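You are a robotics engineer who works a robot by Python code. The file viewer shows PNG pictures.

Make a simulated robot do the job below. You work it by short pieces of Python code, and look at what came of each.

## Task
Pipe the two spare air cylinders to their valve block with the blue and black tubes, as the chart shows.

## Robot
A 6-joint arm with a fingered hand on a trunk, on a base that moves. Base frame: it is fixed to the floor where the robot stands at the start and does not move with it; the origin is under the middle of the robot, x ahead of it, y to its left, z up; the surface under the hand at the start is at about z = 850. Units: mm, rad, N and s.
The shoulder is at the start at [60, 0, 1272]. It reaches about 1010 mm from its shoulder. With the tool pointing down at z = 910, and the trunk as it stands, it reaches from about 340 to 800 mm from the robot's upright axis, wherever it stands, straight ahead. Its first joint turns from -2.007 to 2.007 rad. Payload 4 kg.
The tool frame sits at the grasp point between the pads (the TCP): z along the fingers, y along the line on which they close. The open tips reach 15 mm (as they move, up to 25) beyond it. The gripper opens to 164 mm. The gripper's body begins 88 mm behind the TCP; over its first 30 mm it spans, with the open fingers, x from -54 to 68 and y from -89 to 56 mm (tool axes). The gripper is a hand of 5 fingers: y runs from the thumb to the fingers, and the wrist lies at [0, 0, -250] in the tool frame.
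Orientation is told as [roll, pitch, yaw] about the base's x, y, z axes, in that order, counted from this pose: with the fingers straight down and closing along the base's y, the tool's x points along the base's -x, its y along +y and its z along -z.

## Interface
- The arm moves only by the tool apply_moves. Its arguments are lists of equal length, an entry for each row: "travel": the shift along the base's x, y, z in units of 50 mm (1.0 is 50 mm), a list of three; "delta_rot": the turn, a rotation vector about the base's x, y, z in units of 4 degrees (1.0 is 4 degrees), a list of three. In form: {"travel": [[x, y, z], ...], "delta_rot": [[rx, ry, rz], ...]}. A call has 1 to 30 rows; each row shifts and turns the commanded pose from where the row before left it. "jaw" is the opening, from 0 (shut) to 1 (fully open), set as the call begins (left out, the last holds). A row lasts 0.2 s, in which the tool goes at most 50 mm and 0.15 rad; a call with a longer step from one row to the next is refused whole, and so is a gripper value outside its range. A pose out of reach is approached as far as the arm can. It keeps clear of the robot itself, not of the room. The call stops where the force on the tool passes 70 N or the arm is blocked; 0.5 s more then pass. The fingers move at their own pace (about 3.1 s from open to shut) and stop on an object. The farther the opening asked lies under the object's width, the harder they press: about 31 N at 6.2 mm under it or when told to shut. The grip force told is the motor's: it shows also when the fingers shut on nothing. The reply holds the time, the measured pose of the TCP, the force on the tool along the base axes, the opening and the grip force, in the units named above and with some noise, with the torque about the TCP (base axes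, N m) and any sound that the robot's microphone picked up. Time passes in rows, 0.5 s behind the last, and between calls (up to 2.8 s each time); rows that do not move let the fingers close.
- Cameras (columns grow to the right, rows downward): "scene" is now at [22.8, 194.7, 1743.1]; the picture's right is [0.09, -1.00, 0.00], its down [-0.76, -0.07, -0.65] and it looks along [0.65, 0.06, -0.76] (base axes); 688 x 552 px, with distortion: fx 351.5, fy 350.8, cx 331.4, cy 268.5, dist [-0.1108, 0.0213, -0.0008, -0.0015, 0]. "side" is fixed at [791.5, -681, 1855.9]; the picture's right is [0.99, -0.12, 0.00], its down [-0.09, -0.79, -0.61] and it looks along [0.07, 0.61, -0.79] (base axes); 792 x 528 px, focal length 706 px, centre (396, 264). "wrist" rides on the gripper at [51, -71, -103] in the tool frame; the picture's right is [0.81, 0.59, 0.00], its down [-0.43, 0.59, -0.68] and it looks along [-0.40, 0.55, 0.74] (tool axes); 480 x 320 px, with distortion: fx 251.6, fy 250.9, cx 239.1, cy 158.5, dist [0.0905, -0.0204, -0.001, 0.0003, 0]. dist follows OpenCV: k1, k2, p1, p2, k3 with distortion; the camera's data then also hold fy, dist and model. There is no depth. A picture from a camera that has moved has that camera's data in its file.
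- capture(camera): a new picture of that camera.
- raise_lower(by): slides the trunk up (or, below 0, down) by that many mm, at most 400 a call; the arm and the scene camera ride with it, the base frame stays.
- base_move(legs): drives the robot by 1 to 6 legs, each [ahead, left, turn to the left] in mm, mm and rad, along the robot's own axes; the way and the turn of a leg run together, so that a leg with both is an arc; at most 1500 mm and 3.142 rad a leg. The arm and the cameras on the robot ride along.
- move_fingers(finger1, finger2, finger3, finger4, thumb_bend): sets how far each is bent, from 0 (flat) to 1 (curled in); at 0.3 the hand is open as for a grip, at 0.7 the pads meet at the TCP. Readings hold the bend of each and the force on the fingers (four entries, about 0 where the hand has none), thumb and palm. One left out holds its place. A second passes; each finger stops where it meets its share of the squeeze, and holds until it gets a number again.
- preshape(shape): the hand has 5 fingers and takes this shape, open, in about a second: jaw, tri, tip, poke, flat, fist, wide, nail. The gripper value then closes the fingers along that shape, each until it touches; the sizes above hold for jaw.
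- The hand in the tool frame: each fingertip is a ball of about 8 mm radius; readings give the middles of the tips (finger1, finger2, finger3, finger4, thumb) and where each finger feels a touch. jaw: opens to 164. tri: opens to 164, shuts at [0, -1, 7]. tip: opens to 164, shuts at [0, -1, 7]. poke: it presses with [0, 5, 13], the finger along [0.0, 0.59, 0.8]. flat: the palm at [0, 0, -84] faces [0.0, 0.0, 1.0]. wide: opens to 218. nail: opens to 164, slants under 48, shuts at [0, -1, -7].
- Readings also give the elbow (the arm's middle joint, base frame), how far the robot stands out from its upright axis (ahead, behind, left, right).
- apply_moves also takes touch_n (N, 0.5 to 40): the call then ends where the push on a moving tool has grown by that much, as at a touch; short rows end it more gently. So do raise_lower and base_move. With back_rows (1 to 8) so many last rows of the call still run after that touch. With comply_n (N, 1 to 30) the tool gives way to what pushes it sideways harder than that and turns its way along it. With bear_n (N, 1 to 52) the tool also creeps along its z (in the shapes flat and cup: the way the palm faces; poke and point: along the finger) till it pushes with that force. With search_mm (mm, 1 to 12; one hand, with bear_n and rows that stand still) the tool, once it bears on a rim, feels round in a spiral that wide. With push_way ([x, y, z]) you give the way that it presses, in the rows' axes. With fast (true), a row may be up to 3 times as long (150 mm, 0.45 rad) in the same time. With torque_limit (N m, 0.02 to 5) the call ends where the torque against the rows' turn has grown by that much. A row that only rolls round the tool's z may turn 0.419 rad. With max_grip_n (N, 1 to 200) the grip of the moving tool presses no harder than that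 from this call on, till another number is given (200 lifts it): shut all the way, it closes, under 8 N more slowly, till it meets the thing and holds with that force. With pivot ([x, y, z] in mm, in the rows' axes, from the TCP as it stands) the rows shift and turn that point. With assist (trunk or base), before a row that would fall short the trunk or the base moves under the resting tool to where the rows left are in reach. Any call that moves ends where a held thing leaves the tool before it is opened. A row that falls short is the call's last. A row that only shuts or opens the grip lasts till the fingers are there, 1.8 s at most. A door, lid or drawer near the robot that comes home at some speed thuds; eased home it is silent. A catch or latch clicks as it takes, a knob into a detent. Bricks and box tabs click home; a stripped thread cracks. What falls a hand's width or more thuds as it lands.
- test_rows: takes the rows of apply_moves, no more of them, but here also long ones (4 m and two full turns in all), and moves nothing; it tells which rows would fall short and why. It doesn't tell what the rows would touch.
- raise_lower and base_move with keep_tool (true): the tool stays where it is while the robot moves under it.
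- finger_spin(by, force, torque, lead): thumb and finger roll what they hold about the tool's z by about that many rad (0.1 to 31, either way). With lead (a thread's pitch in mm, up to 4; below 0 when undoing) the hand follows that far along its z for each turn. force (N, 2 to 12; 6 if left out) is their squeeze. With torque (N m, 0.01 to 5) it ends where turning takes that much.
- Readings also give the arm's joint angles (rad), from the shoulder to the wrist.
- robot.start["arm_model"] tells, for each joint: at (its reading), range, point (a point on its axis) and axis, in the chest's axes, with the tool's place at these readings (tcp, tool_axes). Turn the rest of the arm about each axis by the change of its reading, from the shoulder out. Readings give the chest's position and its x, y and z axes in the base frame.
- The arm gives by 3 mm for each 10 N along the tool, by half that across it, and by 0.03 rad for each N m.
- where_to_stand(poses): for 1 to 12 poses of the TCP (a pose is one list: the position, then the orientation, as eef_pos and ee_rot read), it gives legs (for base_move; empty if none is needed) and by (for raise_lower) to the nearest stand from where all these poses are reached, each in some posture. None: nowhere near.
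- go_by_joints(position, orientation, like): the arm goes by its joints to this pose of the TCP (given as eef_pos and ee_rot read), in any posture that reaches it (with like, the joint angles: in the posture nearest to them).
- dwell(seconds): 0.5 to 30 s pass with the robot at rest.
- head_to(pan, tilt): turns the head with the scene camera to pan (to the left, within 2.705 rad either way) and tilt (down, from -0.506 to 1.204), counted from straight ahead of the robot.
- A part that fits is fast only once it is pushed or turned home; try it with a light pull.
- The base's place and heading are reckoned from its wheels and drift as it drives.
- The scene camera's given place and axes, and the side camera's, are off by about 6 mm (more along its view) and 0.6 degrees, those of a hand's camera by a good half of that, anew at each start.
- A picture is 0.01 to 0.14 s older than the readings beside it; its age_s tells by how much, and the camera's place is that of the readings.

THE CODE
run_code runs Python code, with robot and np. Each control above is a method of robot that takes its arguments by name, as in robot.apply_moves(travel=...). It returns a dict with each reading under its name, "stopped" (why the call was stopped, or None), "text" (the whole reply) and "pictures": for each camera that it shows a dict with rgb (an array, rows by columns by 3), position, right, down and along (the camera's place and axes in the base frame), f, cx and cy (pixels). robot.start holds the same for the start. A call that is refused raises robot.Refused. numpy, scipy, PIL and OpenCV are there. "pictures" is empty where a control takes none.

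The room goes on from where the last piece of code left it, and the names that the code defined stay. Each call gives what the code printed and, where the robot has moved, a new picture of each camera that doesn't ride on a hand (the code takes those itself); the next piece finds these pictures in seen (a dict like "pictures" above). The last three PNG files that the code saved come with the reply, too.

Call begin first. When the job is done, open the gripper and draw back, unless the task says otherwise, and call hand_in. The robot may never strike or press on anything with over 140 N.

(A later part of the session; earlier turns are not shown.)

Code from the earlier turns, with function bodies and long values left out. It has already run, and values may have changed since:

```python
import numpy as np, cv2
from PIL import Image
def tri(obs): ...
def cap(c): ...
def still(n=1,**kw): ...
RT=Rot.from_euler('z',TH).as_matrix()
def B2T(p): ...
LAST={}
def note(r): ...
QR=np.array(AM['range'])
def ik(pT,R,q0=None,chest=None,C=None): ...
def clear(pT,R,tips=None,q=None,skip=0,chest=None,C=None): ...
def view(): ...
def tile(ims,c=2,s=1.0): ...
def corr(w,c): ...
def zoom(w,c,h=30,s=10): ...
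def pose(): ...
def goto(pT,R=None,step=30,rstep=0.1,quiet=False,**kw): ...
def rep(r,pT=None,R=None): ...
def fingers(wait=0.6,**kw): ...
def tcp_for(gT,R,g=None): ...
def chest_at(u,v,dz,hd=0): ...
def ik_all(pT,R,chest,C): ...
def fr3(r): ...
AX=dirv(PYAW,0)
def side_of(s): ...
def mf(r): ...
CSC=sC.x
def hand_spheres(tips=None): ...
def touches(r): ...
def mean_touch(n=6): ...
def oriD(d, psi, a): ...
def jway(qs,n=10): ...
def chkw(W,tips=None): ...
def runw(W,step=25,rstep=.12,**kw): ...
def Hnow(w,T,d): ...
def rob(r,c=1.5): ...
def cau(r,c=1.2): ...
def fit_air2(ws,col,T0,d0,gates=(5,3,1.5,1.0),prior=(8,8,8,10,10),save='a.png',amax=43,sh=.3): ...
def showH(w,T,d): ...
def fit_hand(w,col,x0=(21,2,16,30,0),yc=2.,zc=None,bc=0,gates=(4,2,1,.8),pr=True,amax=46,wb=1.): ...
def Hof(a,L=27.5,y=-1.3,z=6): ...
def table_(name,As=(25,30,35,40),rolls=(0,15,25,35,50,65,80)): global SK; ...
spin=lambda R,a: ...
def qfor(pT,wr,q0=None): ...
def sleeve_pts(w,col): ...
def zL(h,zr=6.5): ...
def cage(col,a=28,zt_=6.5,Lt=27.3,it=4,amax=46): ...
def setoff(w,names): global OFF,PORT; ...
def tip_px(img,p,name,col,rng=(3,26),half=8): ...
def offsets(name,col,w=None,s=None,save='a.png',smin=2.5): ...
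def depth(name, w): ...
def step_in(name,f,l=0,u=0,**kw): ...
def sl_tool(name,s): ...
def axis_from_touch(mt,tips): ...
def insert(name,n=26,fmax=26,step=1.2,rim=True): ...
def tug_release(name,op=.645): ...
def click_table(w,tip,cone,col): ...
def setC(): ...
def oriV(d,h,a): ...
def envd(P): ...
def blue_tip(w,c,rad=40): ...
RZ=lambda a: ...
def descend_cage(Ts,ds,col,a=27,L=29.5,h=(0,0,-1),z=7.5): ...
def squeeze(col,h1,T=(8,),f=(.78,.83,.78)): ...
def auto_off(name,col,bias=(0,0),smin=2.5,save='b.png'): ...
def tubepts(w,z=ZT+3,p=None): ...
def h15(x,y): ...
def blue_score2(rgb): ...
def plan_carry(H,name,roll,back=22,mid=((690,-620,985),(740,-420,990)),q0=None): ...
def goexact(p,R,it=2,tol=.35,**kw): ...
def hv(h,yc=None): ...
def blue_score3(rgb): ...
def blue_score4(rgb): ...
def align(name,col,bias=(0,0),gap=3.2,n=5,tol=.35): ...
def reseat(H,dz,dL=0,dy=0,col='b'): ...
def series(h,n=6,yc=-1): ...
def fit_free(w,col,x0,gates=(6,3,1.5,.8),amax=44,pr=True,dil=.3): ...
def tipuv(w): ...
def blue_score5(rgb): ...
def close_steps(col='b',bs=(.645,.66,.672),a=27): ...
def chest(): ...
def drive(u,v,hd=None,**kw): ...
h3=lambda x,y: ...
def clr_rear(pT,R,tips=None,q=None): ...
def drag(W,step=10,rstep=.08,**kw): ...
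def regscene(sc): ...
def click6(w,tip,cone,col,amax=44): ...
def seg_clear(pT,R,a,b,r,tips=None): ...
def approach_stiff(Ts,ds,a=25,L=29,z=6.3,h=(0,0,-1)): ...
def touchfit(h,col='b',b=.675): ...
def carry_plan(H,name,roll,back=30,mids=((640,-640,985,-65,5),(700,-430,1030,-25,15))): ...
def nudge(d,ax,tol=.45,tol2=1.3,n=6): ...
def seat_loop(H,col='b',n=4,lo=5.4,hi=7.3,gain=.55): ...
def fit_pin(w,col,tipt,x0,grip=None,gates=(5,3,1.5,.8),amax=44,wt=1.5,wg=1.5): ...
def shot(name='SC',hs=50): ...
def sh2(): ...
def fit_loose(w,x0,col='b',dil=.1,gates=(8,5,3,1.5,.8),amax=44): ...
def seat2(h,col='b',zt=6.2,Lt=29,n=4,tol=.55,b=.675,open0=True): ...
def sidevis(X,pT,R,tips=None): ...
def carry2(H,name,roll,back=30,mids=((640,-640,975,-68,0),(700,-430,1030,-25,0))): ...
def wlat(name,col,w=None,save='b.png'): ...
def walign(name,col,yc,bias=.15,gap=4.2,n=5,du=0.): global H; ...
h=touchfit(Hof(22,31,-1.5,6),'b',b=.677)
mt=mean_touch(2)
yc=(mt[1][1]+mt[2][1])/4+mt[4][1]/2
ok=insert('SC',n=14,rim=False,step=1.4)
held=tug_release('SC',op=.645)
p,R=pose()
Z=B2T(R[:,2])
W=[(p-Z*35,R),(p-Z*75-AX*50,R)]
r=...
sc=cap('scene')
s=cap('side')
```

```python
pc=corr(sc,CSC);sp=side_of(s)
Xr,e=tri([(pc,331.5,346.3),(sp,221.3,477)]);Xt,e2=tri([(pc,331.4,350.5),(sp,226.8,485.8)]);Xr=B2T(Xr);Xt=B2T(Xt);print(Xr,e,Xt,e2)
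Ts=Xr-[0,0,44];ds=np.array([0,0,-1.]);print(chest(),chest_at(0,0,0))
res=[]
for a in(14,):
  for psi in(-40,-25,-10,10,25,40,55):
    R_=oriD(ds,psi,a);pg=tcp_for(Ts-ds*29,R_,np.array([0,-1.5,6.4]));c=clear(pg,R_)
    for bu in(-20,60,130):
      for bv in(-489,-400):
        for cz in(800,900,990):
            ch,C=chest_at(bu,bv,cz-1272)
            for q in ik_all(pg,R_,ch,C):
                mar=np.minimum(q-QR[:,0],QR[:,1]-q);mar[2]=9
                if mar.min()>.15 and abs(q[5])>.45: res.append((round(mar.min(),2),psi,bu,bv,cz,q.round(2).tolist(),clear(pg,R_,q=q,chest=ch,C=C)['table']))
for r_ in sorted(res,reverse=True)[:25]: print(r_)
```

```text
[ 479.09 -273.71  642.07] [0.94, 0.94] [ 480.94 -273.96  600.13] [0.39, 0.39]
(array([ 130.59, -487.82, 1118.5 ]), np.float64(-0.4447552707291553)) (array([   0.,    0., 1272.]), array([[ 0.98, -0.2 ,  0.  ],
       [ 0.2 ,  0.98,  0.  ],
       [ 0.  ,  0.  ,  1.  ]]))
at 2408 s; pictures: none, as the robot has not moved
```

```python
Ts=np.array([480,-274,598.]);res=[]
for a in(14,):
  for psi in(-55,-40,-25,-10,10,25,40,55):
    R_=oriD(ds,psi,a);pg=tcp_for(Ts-ds*29,R_,np.array([0,-1.5,6.4]))
    for bu in(-150,-80,-20,60):
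      for bv in(-560,-489,-400):
        for cz in(700,800,900,990):
            ch,C=chest_at(bu,bv,cz-1272)
            for q in ik_all(pg,R_,ch,C):
                mar=np.minimum(q-QR[:,0],QR[:,1]-q);mar[2]=9
                if mar.min()>.05 and abs(q[5])>.4: res.append((round(float(mar.min()),2),psi,bu,bv,cz,q.round(2).tolist(),clear(pg,R_,q=q,chest=ch,C=C)['table']))
for r_ in sorted(res,reverse=True)[:40]: print(r_)
print([r_ for r_ in res if r_[1]==-25 and r_[2]==-20])
```

```text
(0.43, 55, -150, -560, 700, [-0.19, 0.43, 0.0, 2.13, 2.16, 0.94, 2.06], 125)
(0.43, 55, -150, -560, 700, [-0.19, 0.43, 0.0, 2.13, -0.98, -0.94, -1.08], 125)
(0.39, 55, -150, -489, 700, [-0.03, 0.41, 0.0, 2.16, 2.0, 1.03, 2.1], 125)
(0.39, 55, -150, -489, 700, [-0.03, 0.41, 0.0, 2.16, -1.14, -1.03, -1.04], 125)
(0.39, -10, -150, -560, 700, [-0.79, 0.48, 0.0, 2.04, 1.21, -1.03, -2.17], 137)
(0.39, -10, -150, -560, 700, [-0.79, 0.48, 0.0, 2.04, -1.94, 1.03, 0.98], 137)
(0.37, 40, -150, -560, 800, [-0.33, 0.63, 0.0, 2.2, -0.42, -1.04, -1.44], 130)
(0.37, 10, -150, -560, 800, [-0.65, 0.64, 0.0, 2.18, 0.54, -1.04, -1.74], 134)
(0.37, -10, -150, -489, 700, [-0.67, 0.39, 0.0, 2.19, 1.05, -0.99, -2.06], 137)
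(0.37, -10, -150, -489, 700, [-0.67, 0.39, 0.0, 2.19, -2.09, 0.99, 1.08], 137)
(0.35, 55, -150, -560, 800, [-0.19, 0.68, 0.0, 2.09, 2.27, 1.07, 1.86], 125)
(0.35, 55, -150, -560, 800, [-0.19, 0.68, 0.0, 2.09, -0.87, -1.07, -1.28], 125)
(0.34, 25, -150, -560, 800, [-0.49, 0.62, 0.0, 2.23, 0.06, -1.03, -1.59], 132)
(0.34, 10, -150, -560, 700, [-0.65, 0.38, 0.0, 2.22, 0.62, -0.86, -1.89], 134)
(0.34, 10, -150, -560, 700, [-0.65, 0.38, 0.0, 2.22, -2.52, 0.86, 1.25], 134)
(0.33, -25, -150, -400, 700, [-0.59, 0.39, 0.0, 2.19, 1.23, -1.08, -2.11], 139)
(0.33, -25, -150, -400, 700, [-0.59, 0.39, 0.0, 2.19, -1.91, 1.08, 1.03], 139)
(0.32, 40, -150, -489, 800, [-0.15, 0.61, 0.0, 2.25, 2.53, 1.09, 1.73], 130)
(0.32, 40, -150, -489, 800, [-0.15, 0.61, 0.0, 2.25, -0.61, -1.09, -1.41], 130)
(0.32, 40, -150, -560, 700, [-0.33, 0.36, 0.0, 2.24, -0.49, -0.84, -1.32], 130)
(0.31, -10, -150, -560, 800, [-0.79, 0.72, 0.0, 1.99, 1.11, -1.1, -1.97], 137)
(0.31, -10, -150, -560, 800, [-0.79, 0.72, 0.0, 1.99, -2.03, 1.1, 1.18], 137)
(0.3, -10, -80, -560, 700, [-0.91, 0.4, 0.0, 2.19, 1.28, -1.11, -2.12], 137)
(0.3, -10, -80, -560, 700, [-0.91, 0.4, 0.0, 2.19, -1.86, 1.11, 1.02], 137)
(0.3, -10, -150, -489, 800, [-0.67, 0.66, 0.0, 2.15, -2.19, 1.11, 1.29], 137)
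(0.3, -10, -150, -489, 800, [-0.67, 0.66, 0.0, 2.14, 0.95, -1.11, -1.86], 137)
(0.29, 55, -150, -489, 800, [-0.03, 0.67, 0.0, 2.12, 2.1, 1.12, 1.89], 125)
(0.29, 55, -150, -489, 800, [-0.03, 0.67, 0.0, 2.12, -1.04, -1.12, -1.25], 125)
(0.29, 25, -150, -560, 700, [-0.49, 0.34, 0.0, 2.28, 0.07, -0.8, -1.61], 132)
(0.28, 55, -150, -400, 700, [0.18, 0.42, 0.0, 2.14, 1.8, 1.13, 2.15], 125)
(0.28, 55, -150, -400, 700, [0.18, 0.42, 0.0, 2.14, -1.34, -1.13, -0.99], 125)
(0.28, 40, -150, -400, 800, [0.08, 0.61, 0.0, 2.26, 2.29, 1.14, 1.78], 130)
(0.28, 40, -150, -400, 800, [0.08, 0.61, 0.0, 2.26, -0.85, -1.14, -1.36], 130)
(0.27, 55, -80, -560, 800, [-0.23, 0.59, 0.0, 2.3, 2.35, 1.14, 1.75], 125)
(0.27, 55, -80, -560, 800, [-0.23, 0.59, 0.0, 2.3, -0.79, -1.14, -1.39], 125)
(0.27, 40, -150, -489, 700, [-0.15, 0.33, 0.0, 2.3, 2.44, 0.9, 1.9], 130)
(0.27, 40, -150, -489, 700, [-0.15, 0.33, 0.0, 2.3, -0.7, -0.9, -1.24], 130)
(0.27, 10, -150, -489, 800, [-0.49, 0.6, 0.0, 2.29, 0.35, -1.09, -1.66], 134)
(0.27, -10, -150, -400, 800, [-0.48, 0.6, 0.0, 2.29, 0.72, -1.13, -1.74], 137)
(0.27, -10, -150, -400, 800, [-0.48, 0.6, 0.0, 2.29, -2.43, 1.13, 1.4], 137)
[(0.08, -25, -20, -560, 700, [-1.07, 0.45, 0.0, 2.09, 1.66, -1.33, -2.19], 139), (0.08, -25, -20, -560, 700, [-1.07, 0.45, 0.0, 2.09, -1.48, 1.33, 0.95], 139), (0.09, -25, -20, -560, 800, [-1.07, 0.7, 0.0, 2.05, -1.53, 1.32, 1.16], 139), (0.09, -25, -20, -560, 800, [-1.07, 0.7, 0.0, 2.05, 1.61, -1.32, -1.98], 139), (0.1, -25, -20, -560, 900, [-1.07, 0.96, 0.0, 1.93, -1.57, 1.32, 1.31], 139), (0.1, -25, -20, -560, 900, [-1.07, 0.96, 0.0, 1.93, 1.57, -1.32, -1.83], 139), (0.1, -25, -20, -560, 990, [-1.07, 1.2, 0.0, 1.77, -1.59, 1.32, 1.4], 139), (0.1, -25, -20, -560, 990, [-1.07, 1.2, 0.0, 1.77, 1.55, -1.32, -1.74], 139), (0.13, -25, -20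, -489, 700, [-0.98, 0.34, 0.0, 2.28, 1.56, -1.28, -2.11], 139), (0.13, -25, -20, -489, 700, [-0.98, 0.34, 0.0, 2.28, -1.58, 1.28, 1.03], 139), (0.12, -25, -20, -489, 800, [-0.98, 0.62, 0.0, 2.23, -1.65, 1.29, 1.27], 139), (0.12, -25, -20, -489, 800, [-0.98, 0.62, 0.0, 2.23, 1.49, -1.29, -1.87], 139), (0.1, -25, -20, -489, 900, [-0.98, 0.91, 0.0, 2.11, -1.7, 1.31, 1.45], 139), (0.1, -25, -20, -489, 900, [-0.98, 0.91, 0.0, 2.11, 1.45, -1.31, -1.69], 139), (0.09, -25, -20, -489, 990, [-0.98, 1.17, 0.0, 1.95, -1.72, 1.32, 1.55], 139), (0.09, -25, -20, -489, 990, [-0.98, 1.17, 0.0, 1.95, 1.42, -1.32, -1.6], 139), (0.07, -25, -20, -400, 700, [-0.82, 0.21, 0.0, 2.49, -1.75, 1.22, 1.12], 139), (0.07, -25, -20, -400, 700, [-0.82, 0.21, 0.0, 2.49, 1.39, -1.22, -2.02], 139), (0.13, -25, -20, -400, 800, [-0.82, 0.55, 0.0, 2.44, -1.84, 1.28, 1.41], 139), (0.13, -25, -20, -400, 800, [-0.82, 0.55, 0.0, 2.44, 1.3, -1.28, -1.73], 139), (0.07, -25, -20, -400, 900, [-0.82, 0.88, 0.0, 2.3, -1.89, 1.34, 1.61], 139), (0.07, -25, -20, -400, 900, [-0.82, 0.88, 0.0, 2.3, 1.25, -1.34, -1.53], 139)]
at 2408 s; pictures: none, as the robot has not moved
```

```python
r=goto([660,-330,1130],None,step=25)
r=note(robot.head_to(pan=2.65,tilt=.95));a=cap('scene')['rgb'];r=note(robot.head_to(pan=-2.65,tilt=.95));b=cap('scene')['rgb'];r=note(robot.head_to(pan=.25,tilt=1.0))
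Image.fromarray(np.hstack([a,b])).save('a.png')
```

```text
at [ 659.2 -329.9 1130.3] F [0.  0.1 0.6] err [-0.8  0.1  0.3] rot 0.13deg q [-0.35 -0.08  0.    2.02 -0.04  0.82  1.91]
at 2420 s; pictures: scene, side, a.png
```

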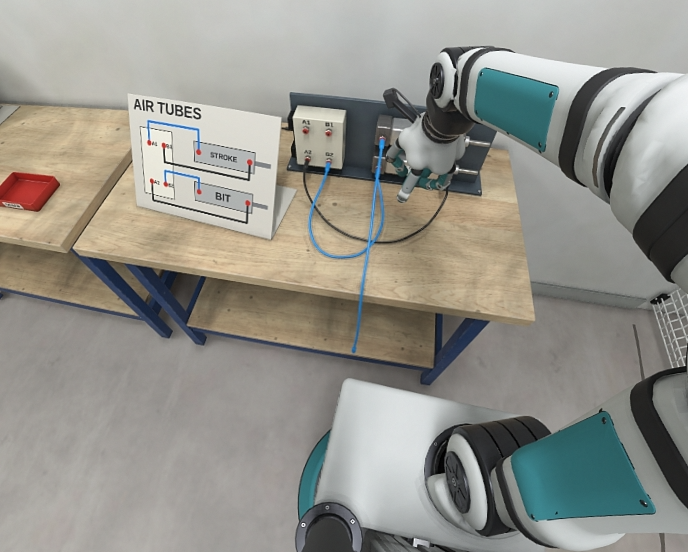

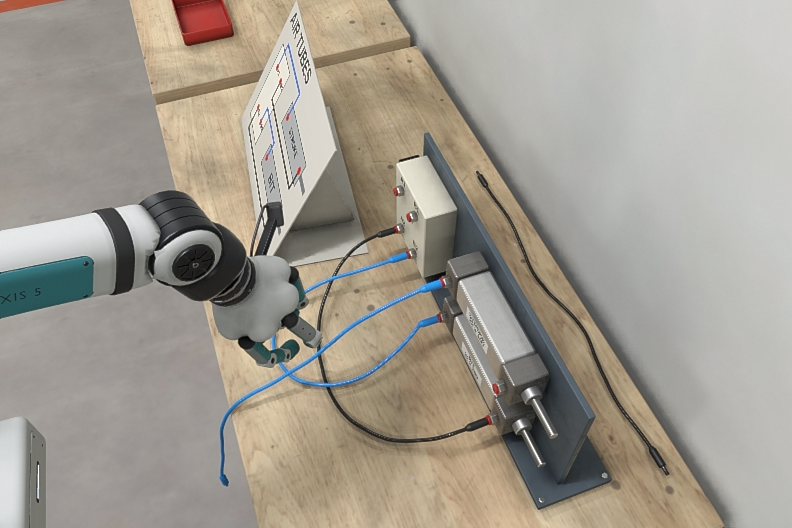

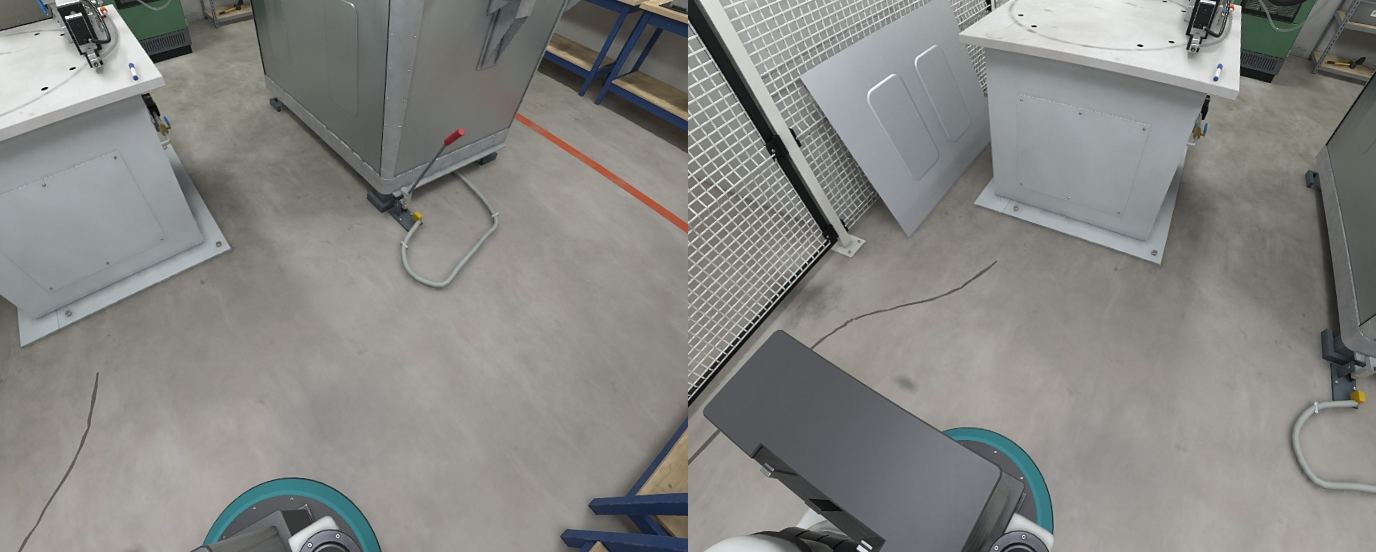

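```python
r=drive(-90,-500)
TUBE=np.vstack([np.linspace([880,-247,1019],[535,-272,860],12),np.linspace([535,-272,860],[490,-274,780],6),np.linspace([490,-274,780],[480,-274,598],10)])
def tubeclr(W,tips=None):
    S=hand_spheres(tips);m=999
    for p_,R_ in W:
        P=np.array(p_)+S[:,:3]@(RT.T@R_).T;m=min(m,(np.linalg.norm(P[:,None]-TUBE[None],axis=2).min(1)-S[:,3]).min())
    return round(m)
Rg=oriD(ds,-15,14);pg=tcp_for(Ts-ds*29,Rg,np.array([0,-1.5,6.4]));Z=B2T(Rg[:,2])
ch,C=chest_at(*chest()[0][:2],920-1272,chest()[1])
for d in(0,45,75): print(d,[q.round(2).tolist() for q in ik_all(pg-Z*d,Rg,ch,C)])
print(pose()[0],LAST['joint angles'])
```

```text
chest [ -94. -501. 1119.] hd -0.4 
0 [[-0.82, 0.98, 0.0, 2.04, -2.03, 1.27, 1.46], [-0.82, 0.98, 0.0, 2.04, 1.11, -1.27, -1.69]]
45 [[-0.93, 0.94, 0.0, 2.11, -1.94, 1.29, 1.48], [-0.93, 0.94, 0.0, 2.11, 1.2, -1.29, -1.66]]
75 [[-1.0, 0.91, 0.0, 2.15, -1.87, 1.3, 1.49], [-1.0, 0.91, 0.0, 2.15, 1.27, -1.3, -1.65]]
[ 435.21 -342.32 1130.69] [-0.346, -0.077, 0.0, 2.021, -0.037, 0.819, 1.906]
at 2422 s; pictures: scene, side
```

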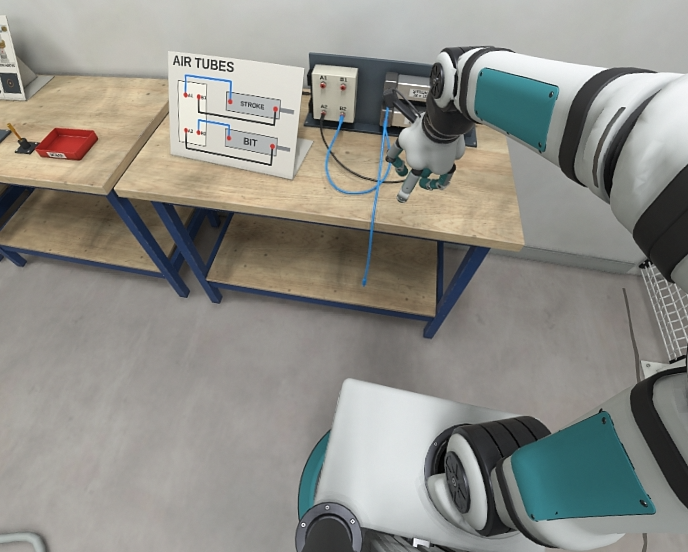

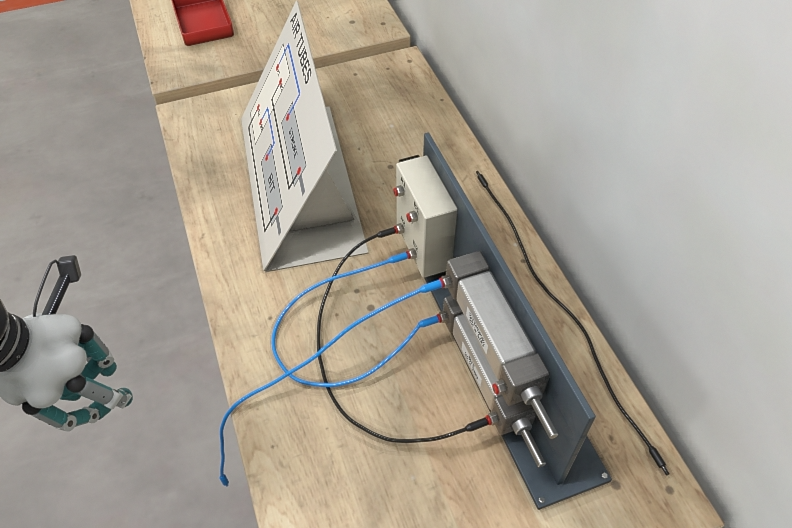

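```python
r=note(robot.raise_lower(by=-200));rep(r)
Rg=oriD(ds,-10,15);pg=tcp_for(Ts-ds*29,Rg,np.array([0,-1.5,6.4]));Z=B2T(Rg[:,2]);Y=B2T(Rg[:,1]);X=B2T(Rg[:,0])
qe,e=ik(pg-Z*75,Rg,[-.95,.9,0,2.15,-1.95,1.25,1.5]);print(qe.round(2),e)
q0=np.array(LAST['joint angles']);qa=qfor([410,-330,890],(-1,.8,1.7),q0);qb=qfor([395,-320,760],(-1.55,.95,1.55),qa);print(qa.round(2),qb.round(2))
W=jway([q0,qa,qb,qe]);ok=chkw(W,tips=LAST['fingertips']);print(tubeclr(W),[np.round(x[0]).tolist() for x in W])
if ok and tubeclr(W)>15:
    r=runw(W,step=25,rstep=.1);still(3);w=view();Image.fromarray(w['rgb']).resize((960,640),Image.LANCZOS).save('b.png')
```

```text
at [ 435.4 -342.8  931.8] F [ 0.5  0.3 -0.5] q [-0.35 -0.08  0.    2.02 -0.04  0.81  1.91] 
[-0.96  0.88  0.    2.23 -2.    1.3   1.54] 2.56198730341971e-13
[-0.7  -0.05  0.    2.25 -1.    0.8   1.7 ] [-0.86  0.34  0.    2.36 -1.55  0.95  1.55]
way {'table': 109, 'panel': 442, 'fit': 433, 'chart': 347, 'wall': 730} ikerr 0.0 margin 0.12 min|q5| 0.80 qend [-0.96  0.88  0.    2.23 -2.    1.3   1.54]
54 [[419.0, -350.0, 909.0], [413.0, -351.0, 896.0], [410.0, -346.0, 890.0], [410.0, -330.0, 890.0], [407.0, -331.0, 842.0], [403.0, -328.0, 800.0], [395.0, -320.0, 760.0], [405.0, -305.0, 728.0], [409.0, -284.0, 691.0], [403.0, -259.0, 648.0]]
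at [ 402.1 -257.7  645. ] F [ 0.6  0.9 -0.3] err [-0.7  1.2 -3. ] rot 0.27deg q [-0.97  0.88  0.    2.23 -2.    1.29  1.54]
at 2434 s; pictures: scene, side, b.png
```

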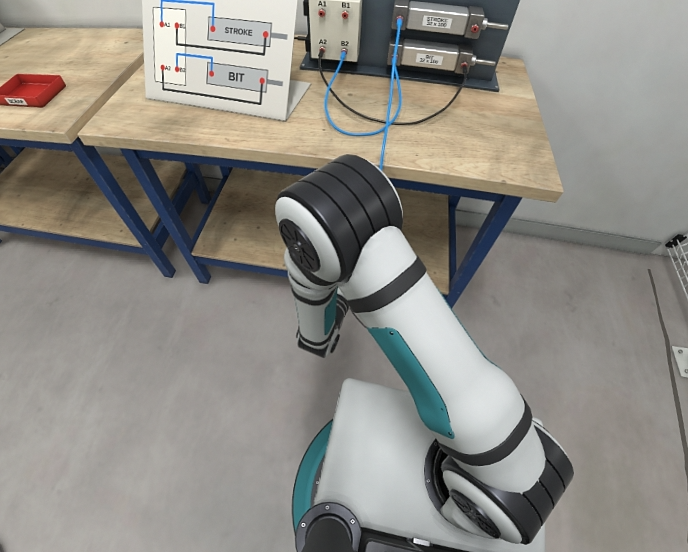

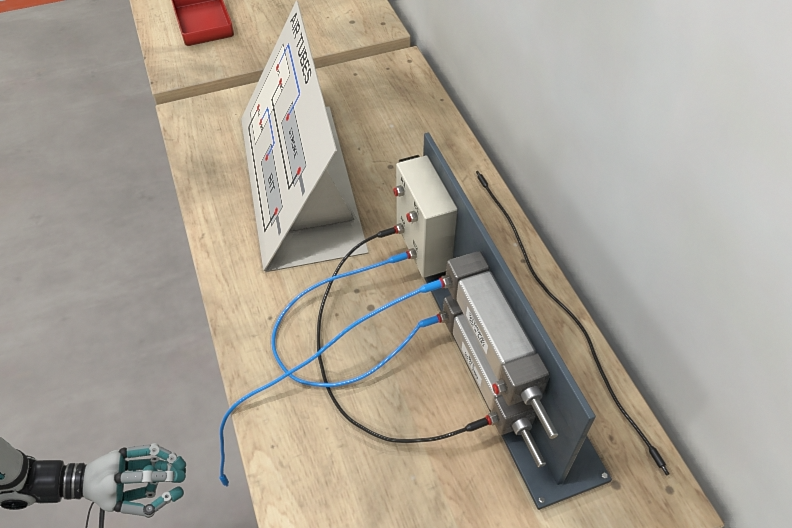

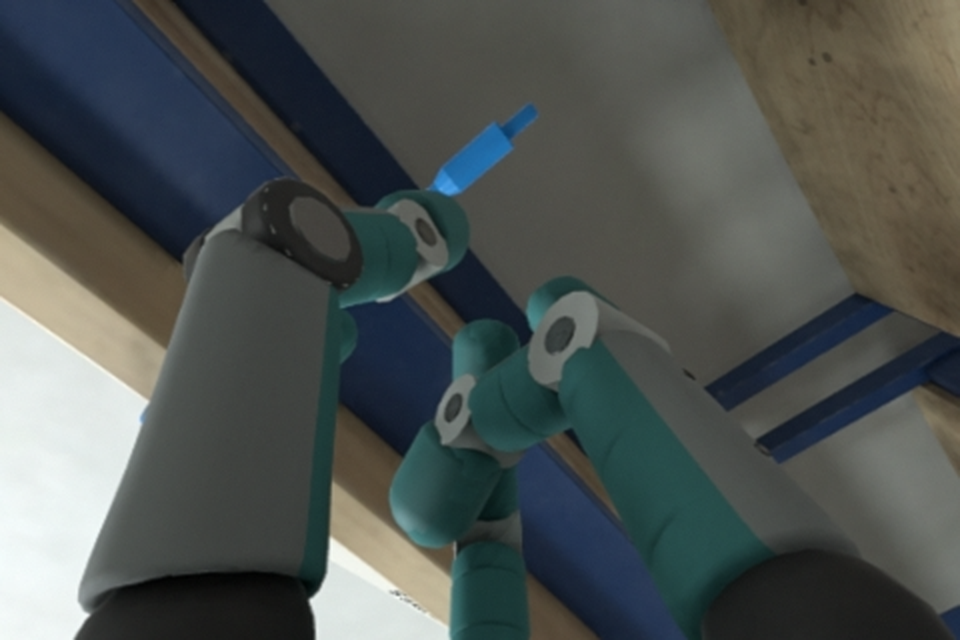

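```python
ws=[w]
for d in[(-55,-45,-25),(-45,0,-10)]:
    W=[(pg+Z*d[0]+Y*d[1]+X*d[2],Rg)]
    if chkw(W,tips=LAST['fingertips']): r=runw(W,step=12);still(3);ws.append(view())
tile([x['rgb'] for x in ws],3,1).save('b.png')
Ts,ds=fit_air2(ws,'b',Ts,ds,gates=(9,5,3,1.5,1.0),prior=(10,10,10,8,8))
```

```text
way {'table': 143, 'panel': 486, 'fit': 489, 'chart': 364, 'wall': 745} ikerr 0.0 margin 0.10 min|q5| 1.30 qend [-0.83  0.81  0.    2.33 -2.15  1.31  1.58]
at [ 420.6 -309.1  668.7] F [-0.1  0.5  0.2] err [ 0.2 -1.4  1.6] rot 0.10deg q [-0.83  0.81  0.    2.34 -2.15  1.31  1.58] 
way {'table': 143, 'panel': 477, 'fit': 480, 'chart': 343, 'wall': 731} ikerr 0.0 margin 0.11 min|q5| 1.28 qend [-0.88  0.88  0.    2.19 -2.07  1.28  1.51]
at [ 434.8 -264.1  648.9] F [-0.8 -0.4  1. ] err [ 0.9  0.2 -1.1] rot 0.16deg q [-0.88  0.88  0.    2.2  -2.07  1.28  1.52] 
air: tip [ 483.  -275.1  598.6] dir [ 0.04  0.01 -1.  ] n [72, 74, 83] shift [ 0.2  0.2  0.7 -0.1  0.4 -0.8 -0.1 -0.6  0.   0.2]
at 2440 s; pictures: scene, side, b.png, a.png
```

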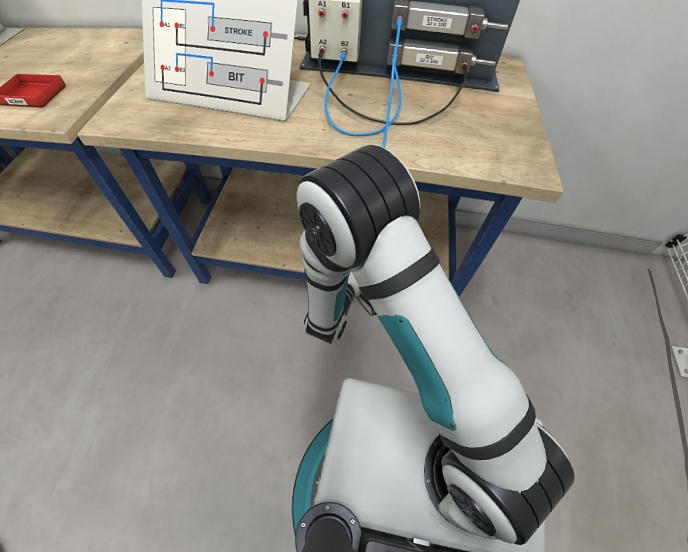

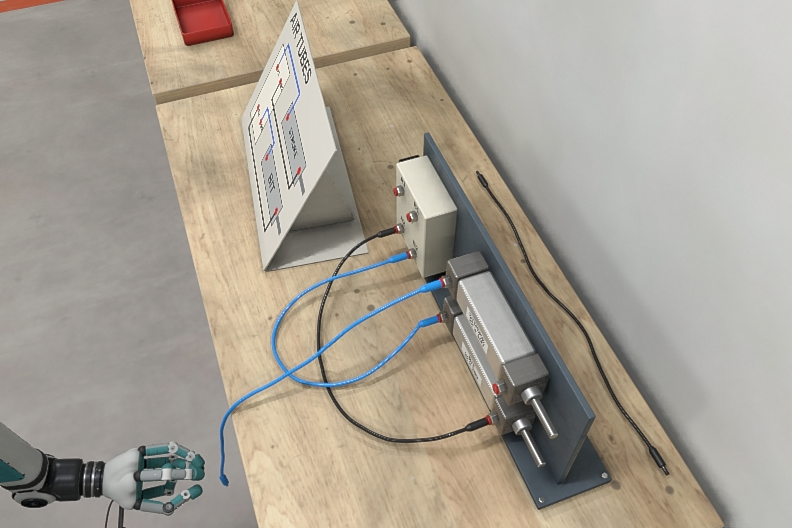

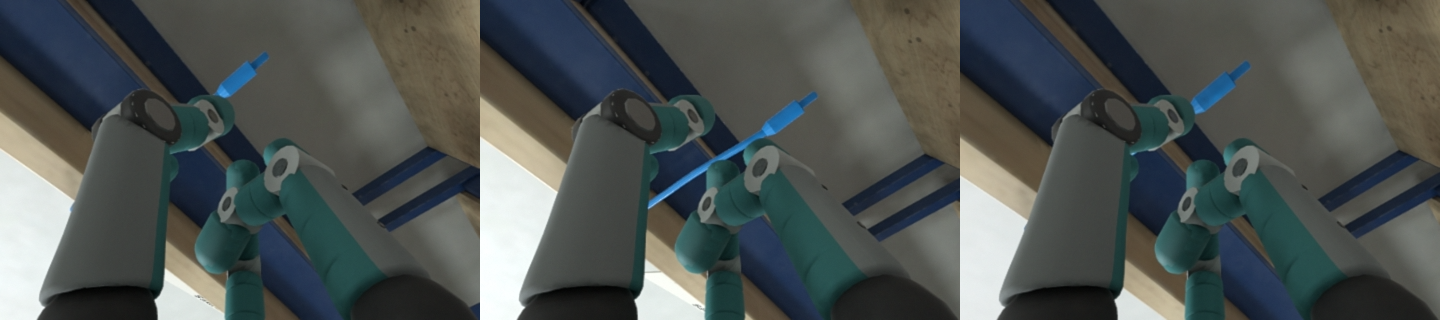

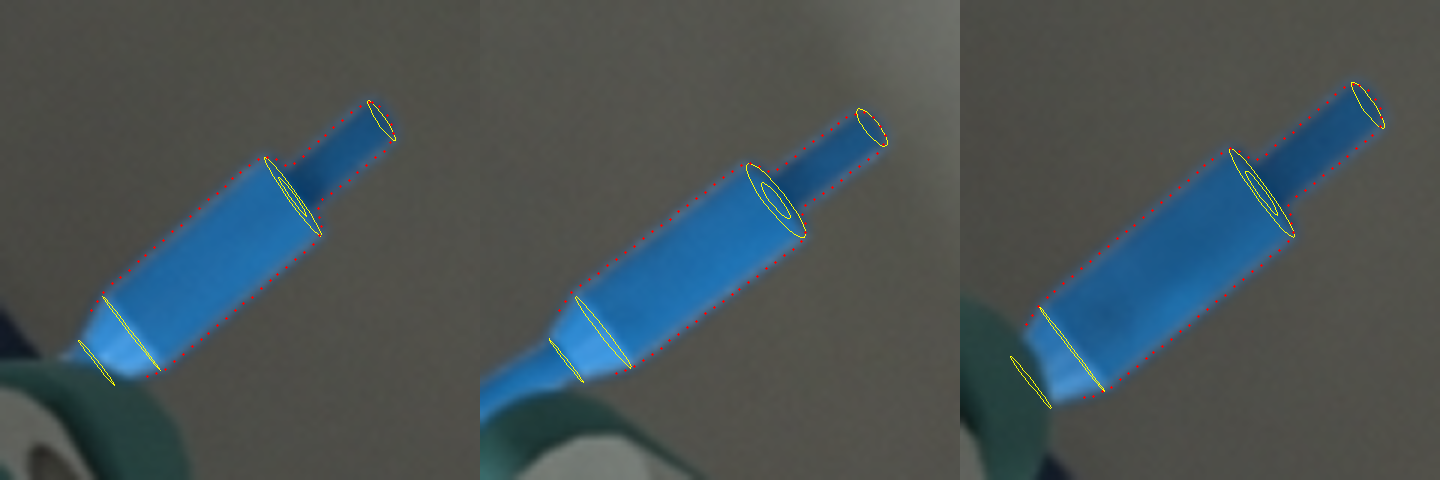

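```python
r=fingers(finger2=.63,finger3=.63,thumb_bend=.625,finger4=.46,wait=1.5);print(r['fingertips'])
Rg=oriD(ds,-10,14);pg=tcp_for(Ts-ds*29,Rg,np.array([0,-2.,6.4]));Z=B2T(Rg[:,2]);Y=B2T(Rg[:,1]);X=B2T(Rg[:,0])
W=[(pg-Z*25,Rg),(pg,Rg)]
if chkw(W,tips=LAST['fingertips']):
    r=runw(W[:1],step=8);still(2);w1=view();r=runw(W[1:],step=3);still(3);nudge(pg-pose()[0],Z,tol=.5,tol2=1.2,n=3)
    w=view();s=cap('side');h0=Hnow(w,Ts,ds);print('pred',h0.round(1),zL(h0))
    h,im=fit_free(w,'b',h0,dil=.2);Image.fromarray(np.hstack([im,zoom(s,(215,478),30,8)])).save('a.png')
    Ts2,ds2=fit_air2(ws[1:]+[w1,w],'b',Ts,ds,save='b.png');h0=Hnow(w,Ts2,ds2);print('pred2',h0.round(1),zL(h0))
```

```text
[[-20.2, 7.0, -47.2], [12.6, 18.6, 6.5], [-12.9, 18.0, 6.7], [-53.5, -16.4, 6.6], [0.4, -24.3, 5.7]]
way {'table': 132, 'panel': 445, 'fit': 452, 'chart': 333, 'wall': 692} ikerr 0.0 margin 0.07 min|q5| 1.30 qend [-0.79  1.    0.    2.08 -2.17  1.33  1.54]
at [ 449.7 -270.7  632.5] F [ 0.1 -0.2 -0.3] err [-2.2 -2.5 -1.6] rot 0.23deg q [-0.85  0.97  0.    2.14 -2.13  1.35  1.57] 
at [ 477.3 -270.8  632.6] F [-0.7 -0.6 -0.5] err [1.3 1.6 3.7] rot 0.19deg q [-0.8   0.98  0.    2.09 -2.17  1.32  1.53] 
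nudge 2 left [ 0.4  1.2 -1.7]
pred [29.6 -0.8 14.  14.1 -0.1] (np.float64(6.5833684702455155), np.float64(30.54915356567197))
free: tip [29.1 -1.7 13.9] a 14.2 b -0.1 axis at x=0 [ 0.  -1.6  6.5] len 30.0 n 189 dil 0.10
air: tip [ 483.8 -275.   598.6] dir [ 0.07  0.02 -1.  ] n [74, 83, 78, 92] shift [-0.   0.3 -0.8  0.1 -0.7  0.   0.2 -0.   1.3 -0.3  0.5 -0.6  0.2]
pred2 [29.4 -0.5 14.8 15.6  0.6] (np.float64(6.596286180697577), np.float64(30.590145473910997))
at 2452 s; pictures: scene, side, a.png, b.png
```

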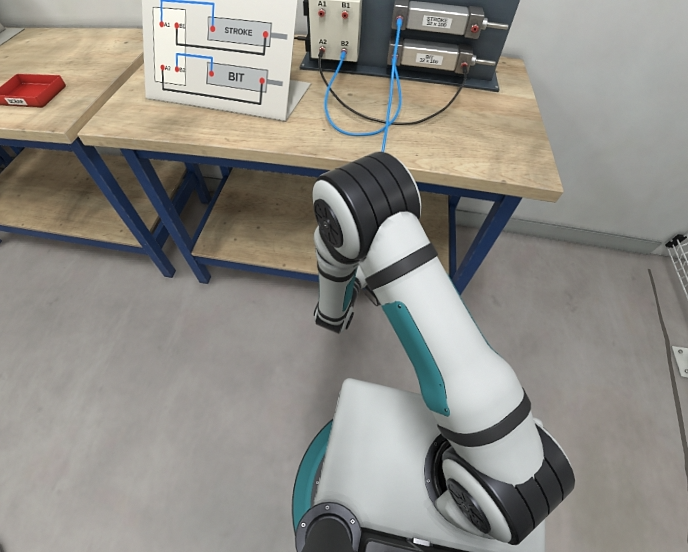

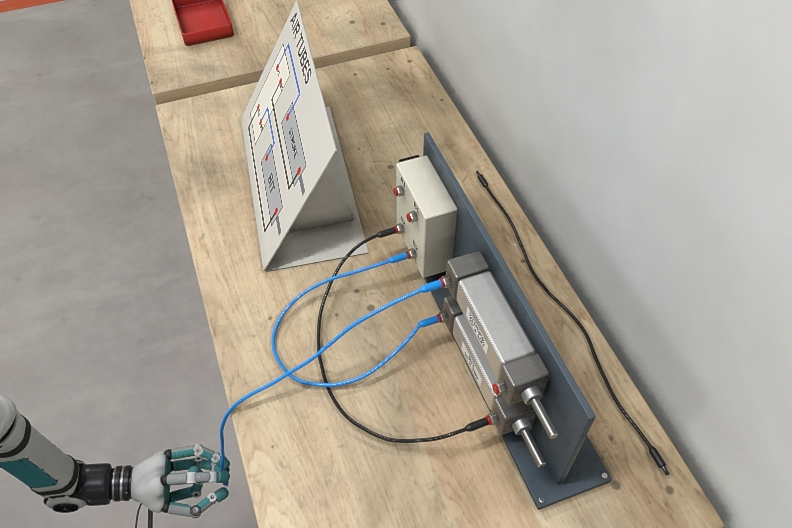

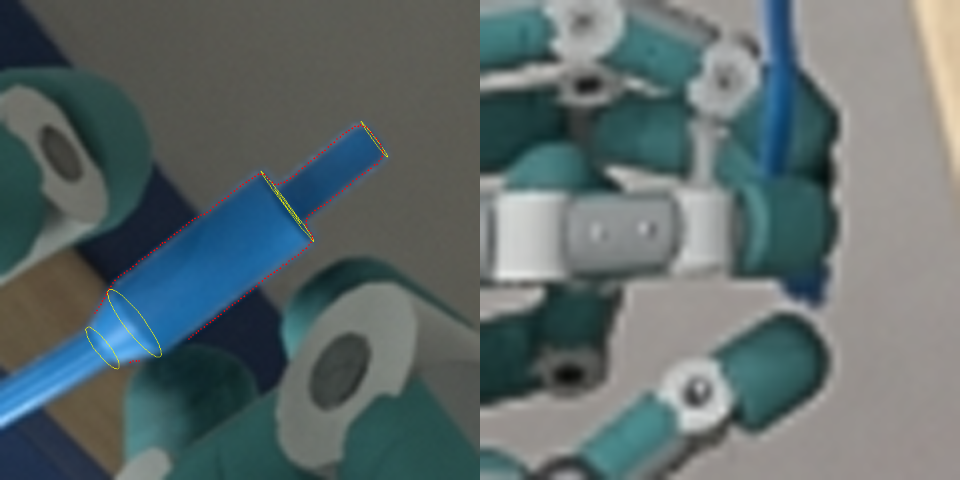

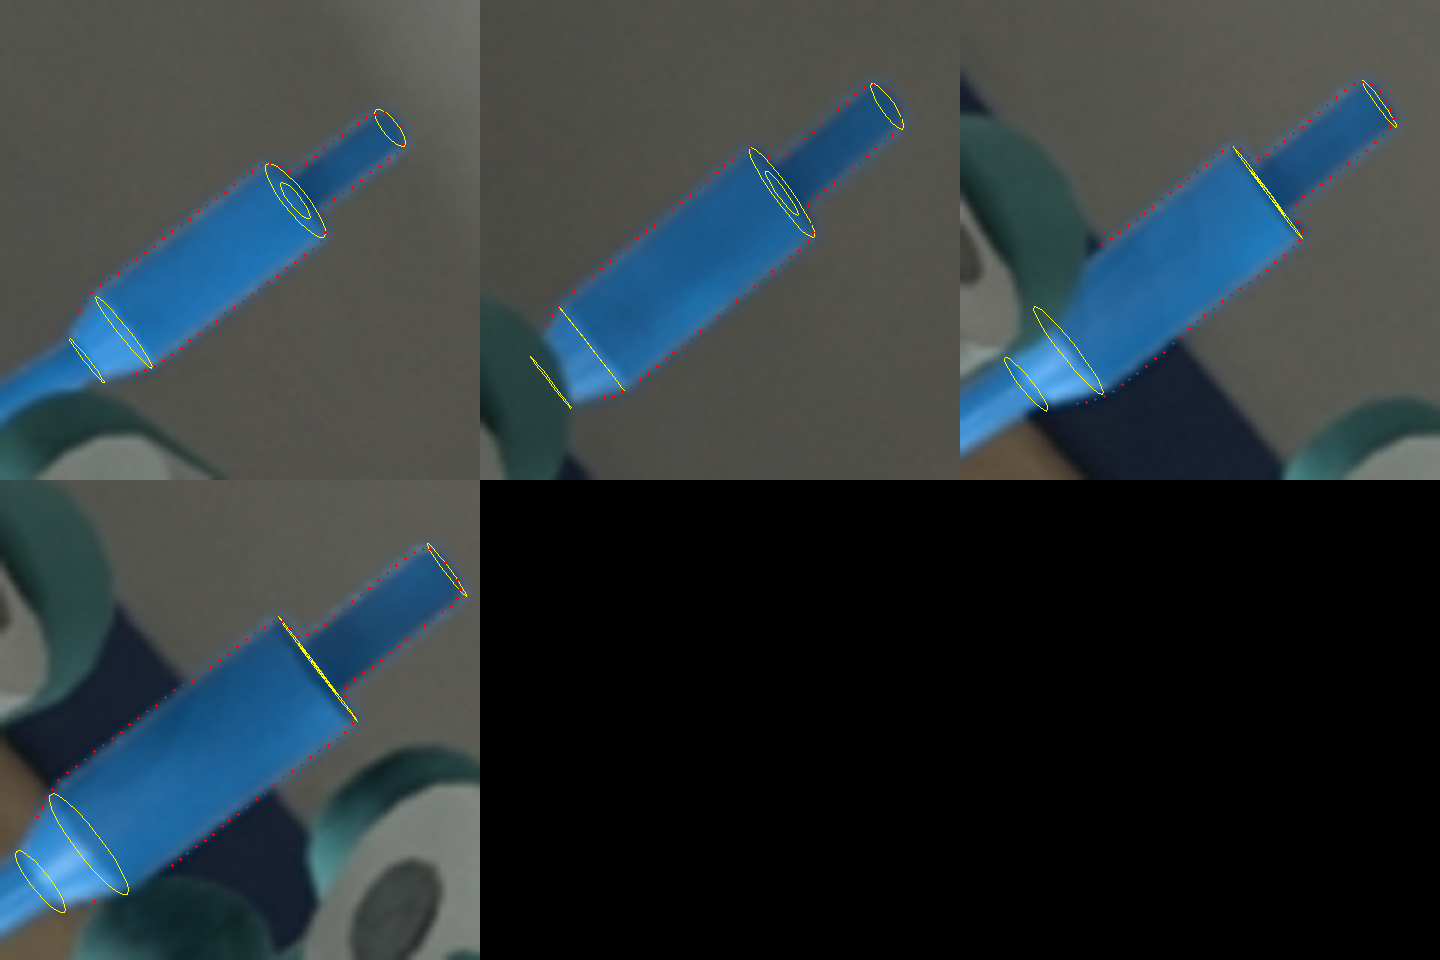

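```python
h=close_steps('b',bs=(.65,.664,.675),a=14);t=np.array(LAST['fingertips']);yc=(t[1,1]+t[2,1])/4+t[4,1]/2
h,im=fit_hand(view(),'b',x0=h,yc=yc,gates=(3,1.5,.8));print(zL(h),yc,touches(LAST))
```

```text
free: tip [29.1 -1.7 13.9] a 13.9 b -0.4 axis at x=0 [ 0.  -1.5  6.7] len 30.0 n 187 dil 0.12
0.65 [[10.6, 15.2, 6.3], [-10.2, 15.2, 6.6], [0.3, -17.7, 6.1]] [0.0, 0.0, 0.1] [ 0.2 -0.3]
in hand: tip [29.1 -1.6 14.1] a 14.5 b -0.2 axis at x=0 [ 0.  -1.5  6.6] len 30.1 n 184 dil 0.11
0.664 [[10.3, 12.6, 6.6], [-9.6, 12.6, 5.7], [0.4, -16.4, 5.6]] [0.1, 0.0, 0.0] [-0.1 -0.1]
in hand: tip [29.  -1.6 14.3] a 15.5 b -0.2 axis at x=0 [ 0.  -1.6  6.2] len 30.1 n 154 dil -0.00
0.675 [[9.7, 13.4, 6.8], [-8.3, 13.1, 6.7], [0.1, -12.5, 8.1]] [0.7, 0.5, 1.1] [4.2 3.6]
in hand: tip [31.1 -1.6  8.7] a 5.8 b -0.6 axis at x=0 [ 0.  -1.3  5.5] len 31.3 n 115 dil -0.18
in hand: tip [27.7  0.2 17.5] a 7.7 b 0.1 axis at x=0 [ 0.   0.1 13.8] len 27.9 n 133 dil 0.23
(np.float64(13.806993200138633), np.float64(28.894491846092993)) 0.375 [None, None, None, None, [0.6, -13.8, 6.2]]
at 2458 s; pictures: scene, side, a.png
```

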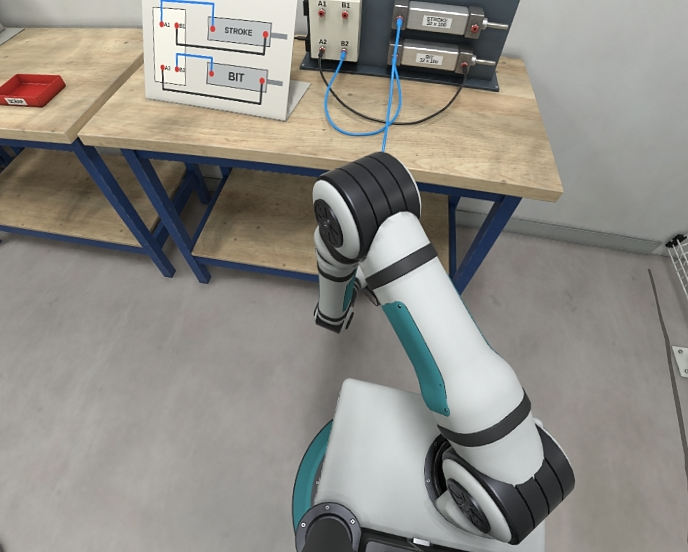

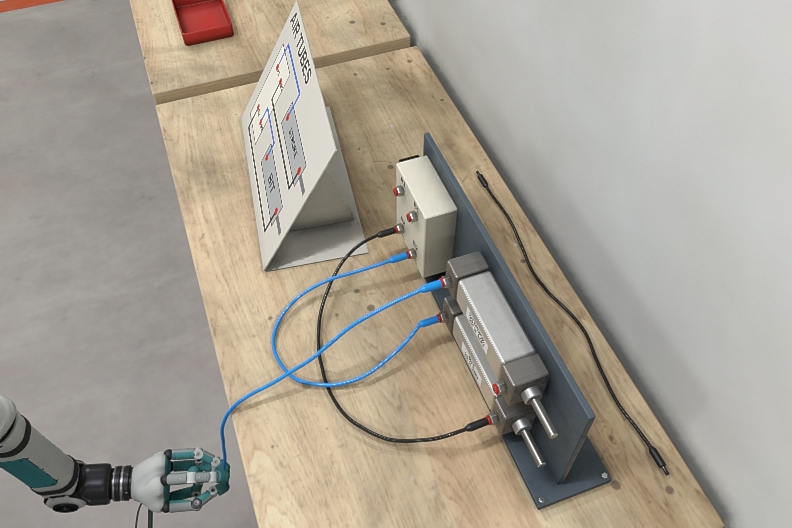

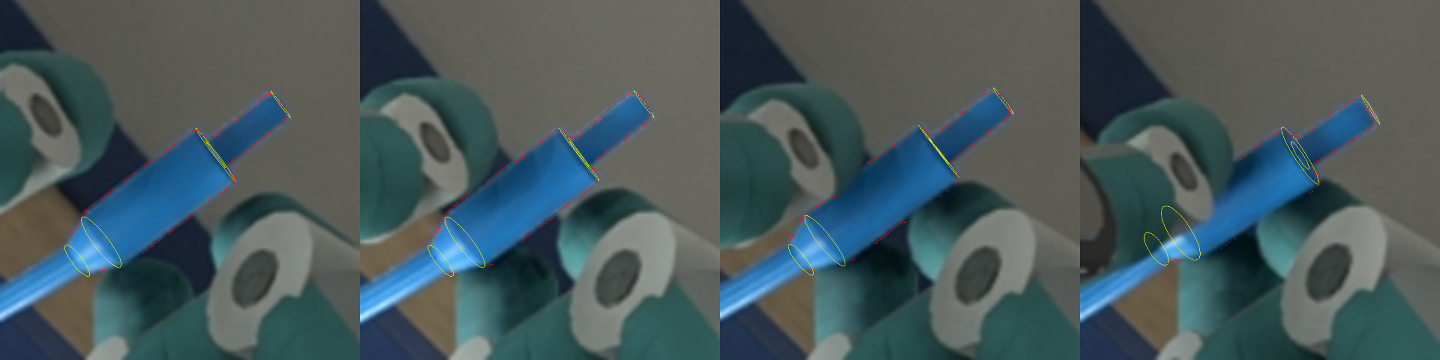

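```python
fr3(LAST);Image.fromarray(zoom(cap('wrist'),(255,135),60,5)).save('b.png')
r=fingers(finger2=.64,finger3=.64,thumb_bend=.635,wait=3.);fr3(r)
ims=[]
for i in range(3):
    w=view();h,im=fit_free(w,'b',Hof(14,30,-1.5,6.5),dil=.15);ims.append(im)
tile(ims,3).save('a.png')
```

```text
open 47.6 grip 0.5 tips [[6.5, 6.1, 3.8], [-9.6, 5.0, 4.9], [0.2, -20.4, 6.5]] ff [0.1, 0.2, 0.0, 0.0, 0.3, 0.0] F [ 1.2 -0.3  0.7] ['touch: [-, -, -, -, [0.6, -13.8, 6.2]]']
open 49.2 grip 0.0 tips [[12.4, 15.9, 6.5], [-11.9, 15.9, 7.1], [0.3, -22.7, 6.5]] ff [0.0, 0.1, 0.0, 0.1, 0.0, 0.0] F [-0.1  0.  -0.6] []
free: tip [29.8 -2.1 11.9] a 10.3 b -0.4 axis at x=0 [ 0.  -1.8  6.5] len 30.3 n 186 dil 0.09
free: tip [29.9 -2.1 11.8] a 10.3 b -0.3 axis at x=0 [ 0.  -2.   6.3] len 30.4 n 183 dil 0.06
free: tip [29.8 -2.  12. ] a 10.4 b -0.4 axis at x=0 [ 0.  -1.8  6.6] len 30.3 n 186 dil 0.04
at 2464 s; pictures: scene, side, b.png, a.png
```

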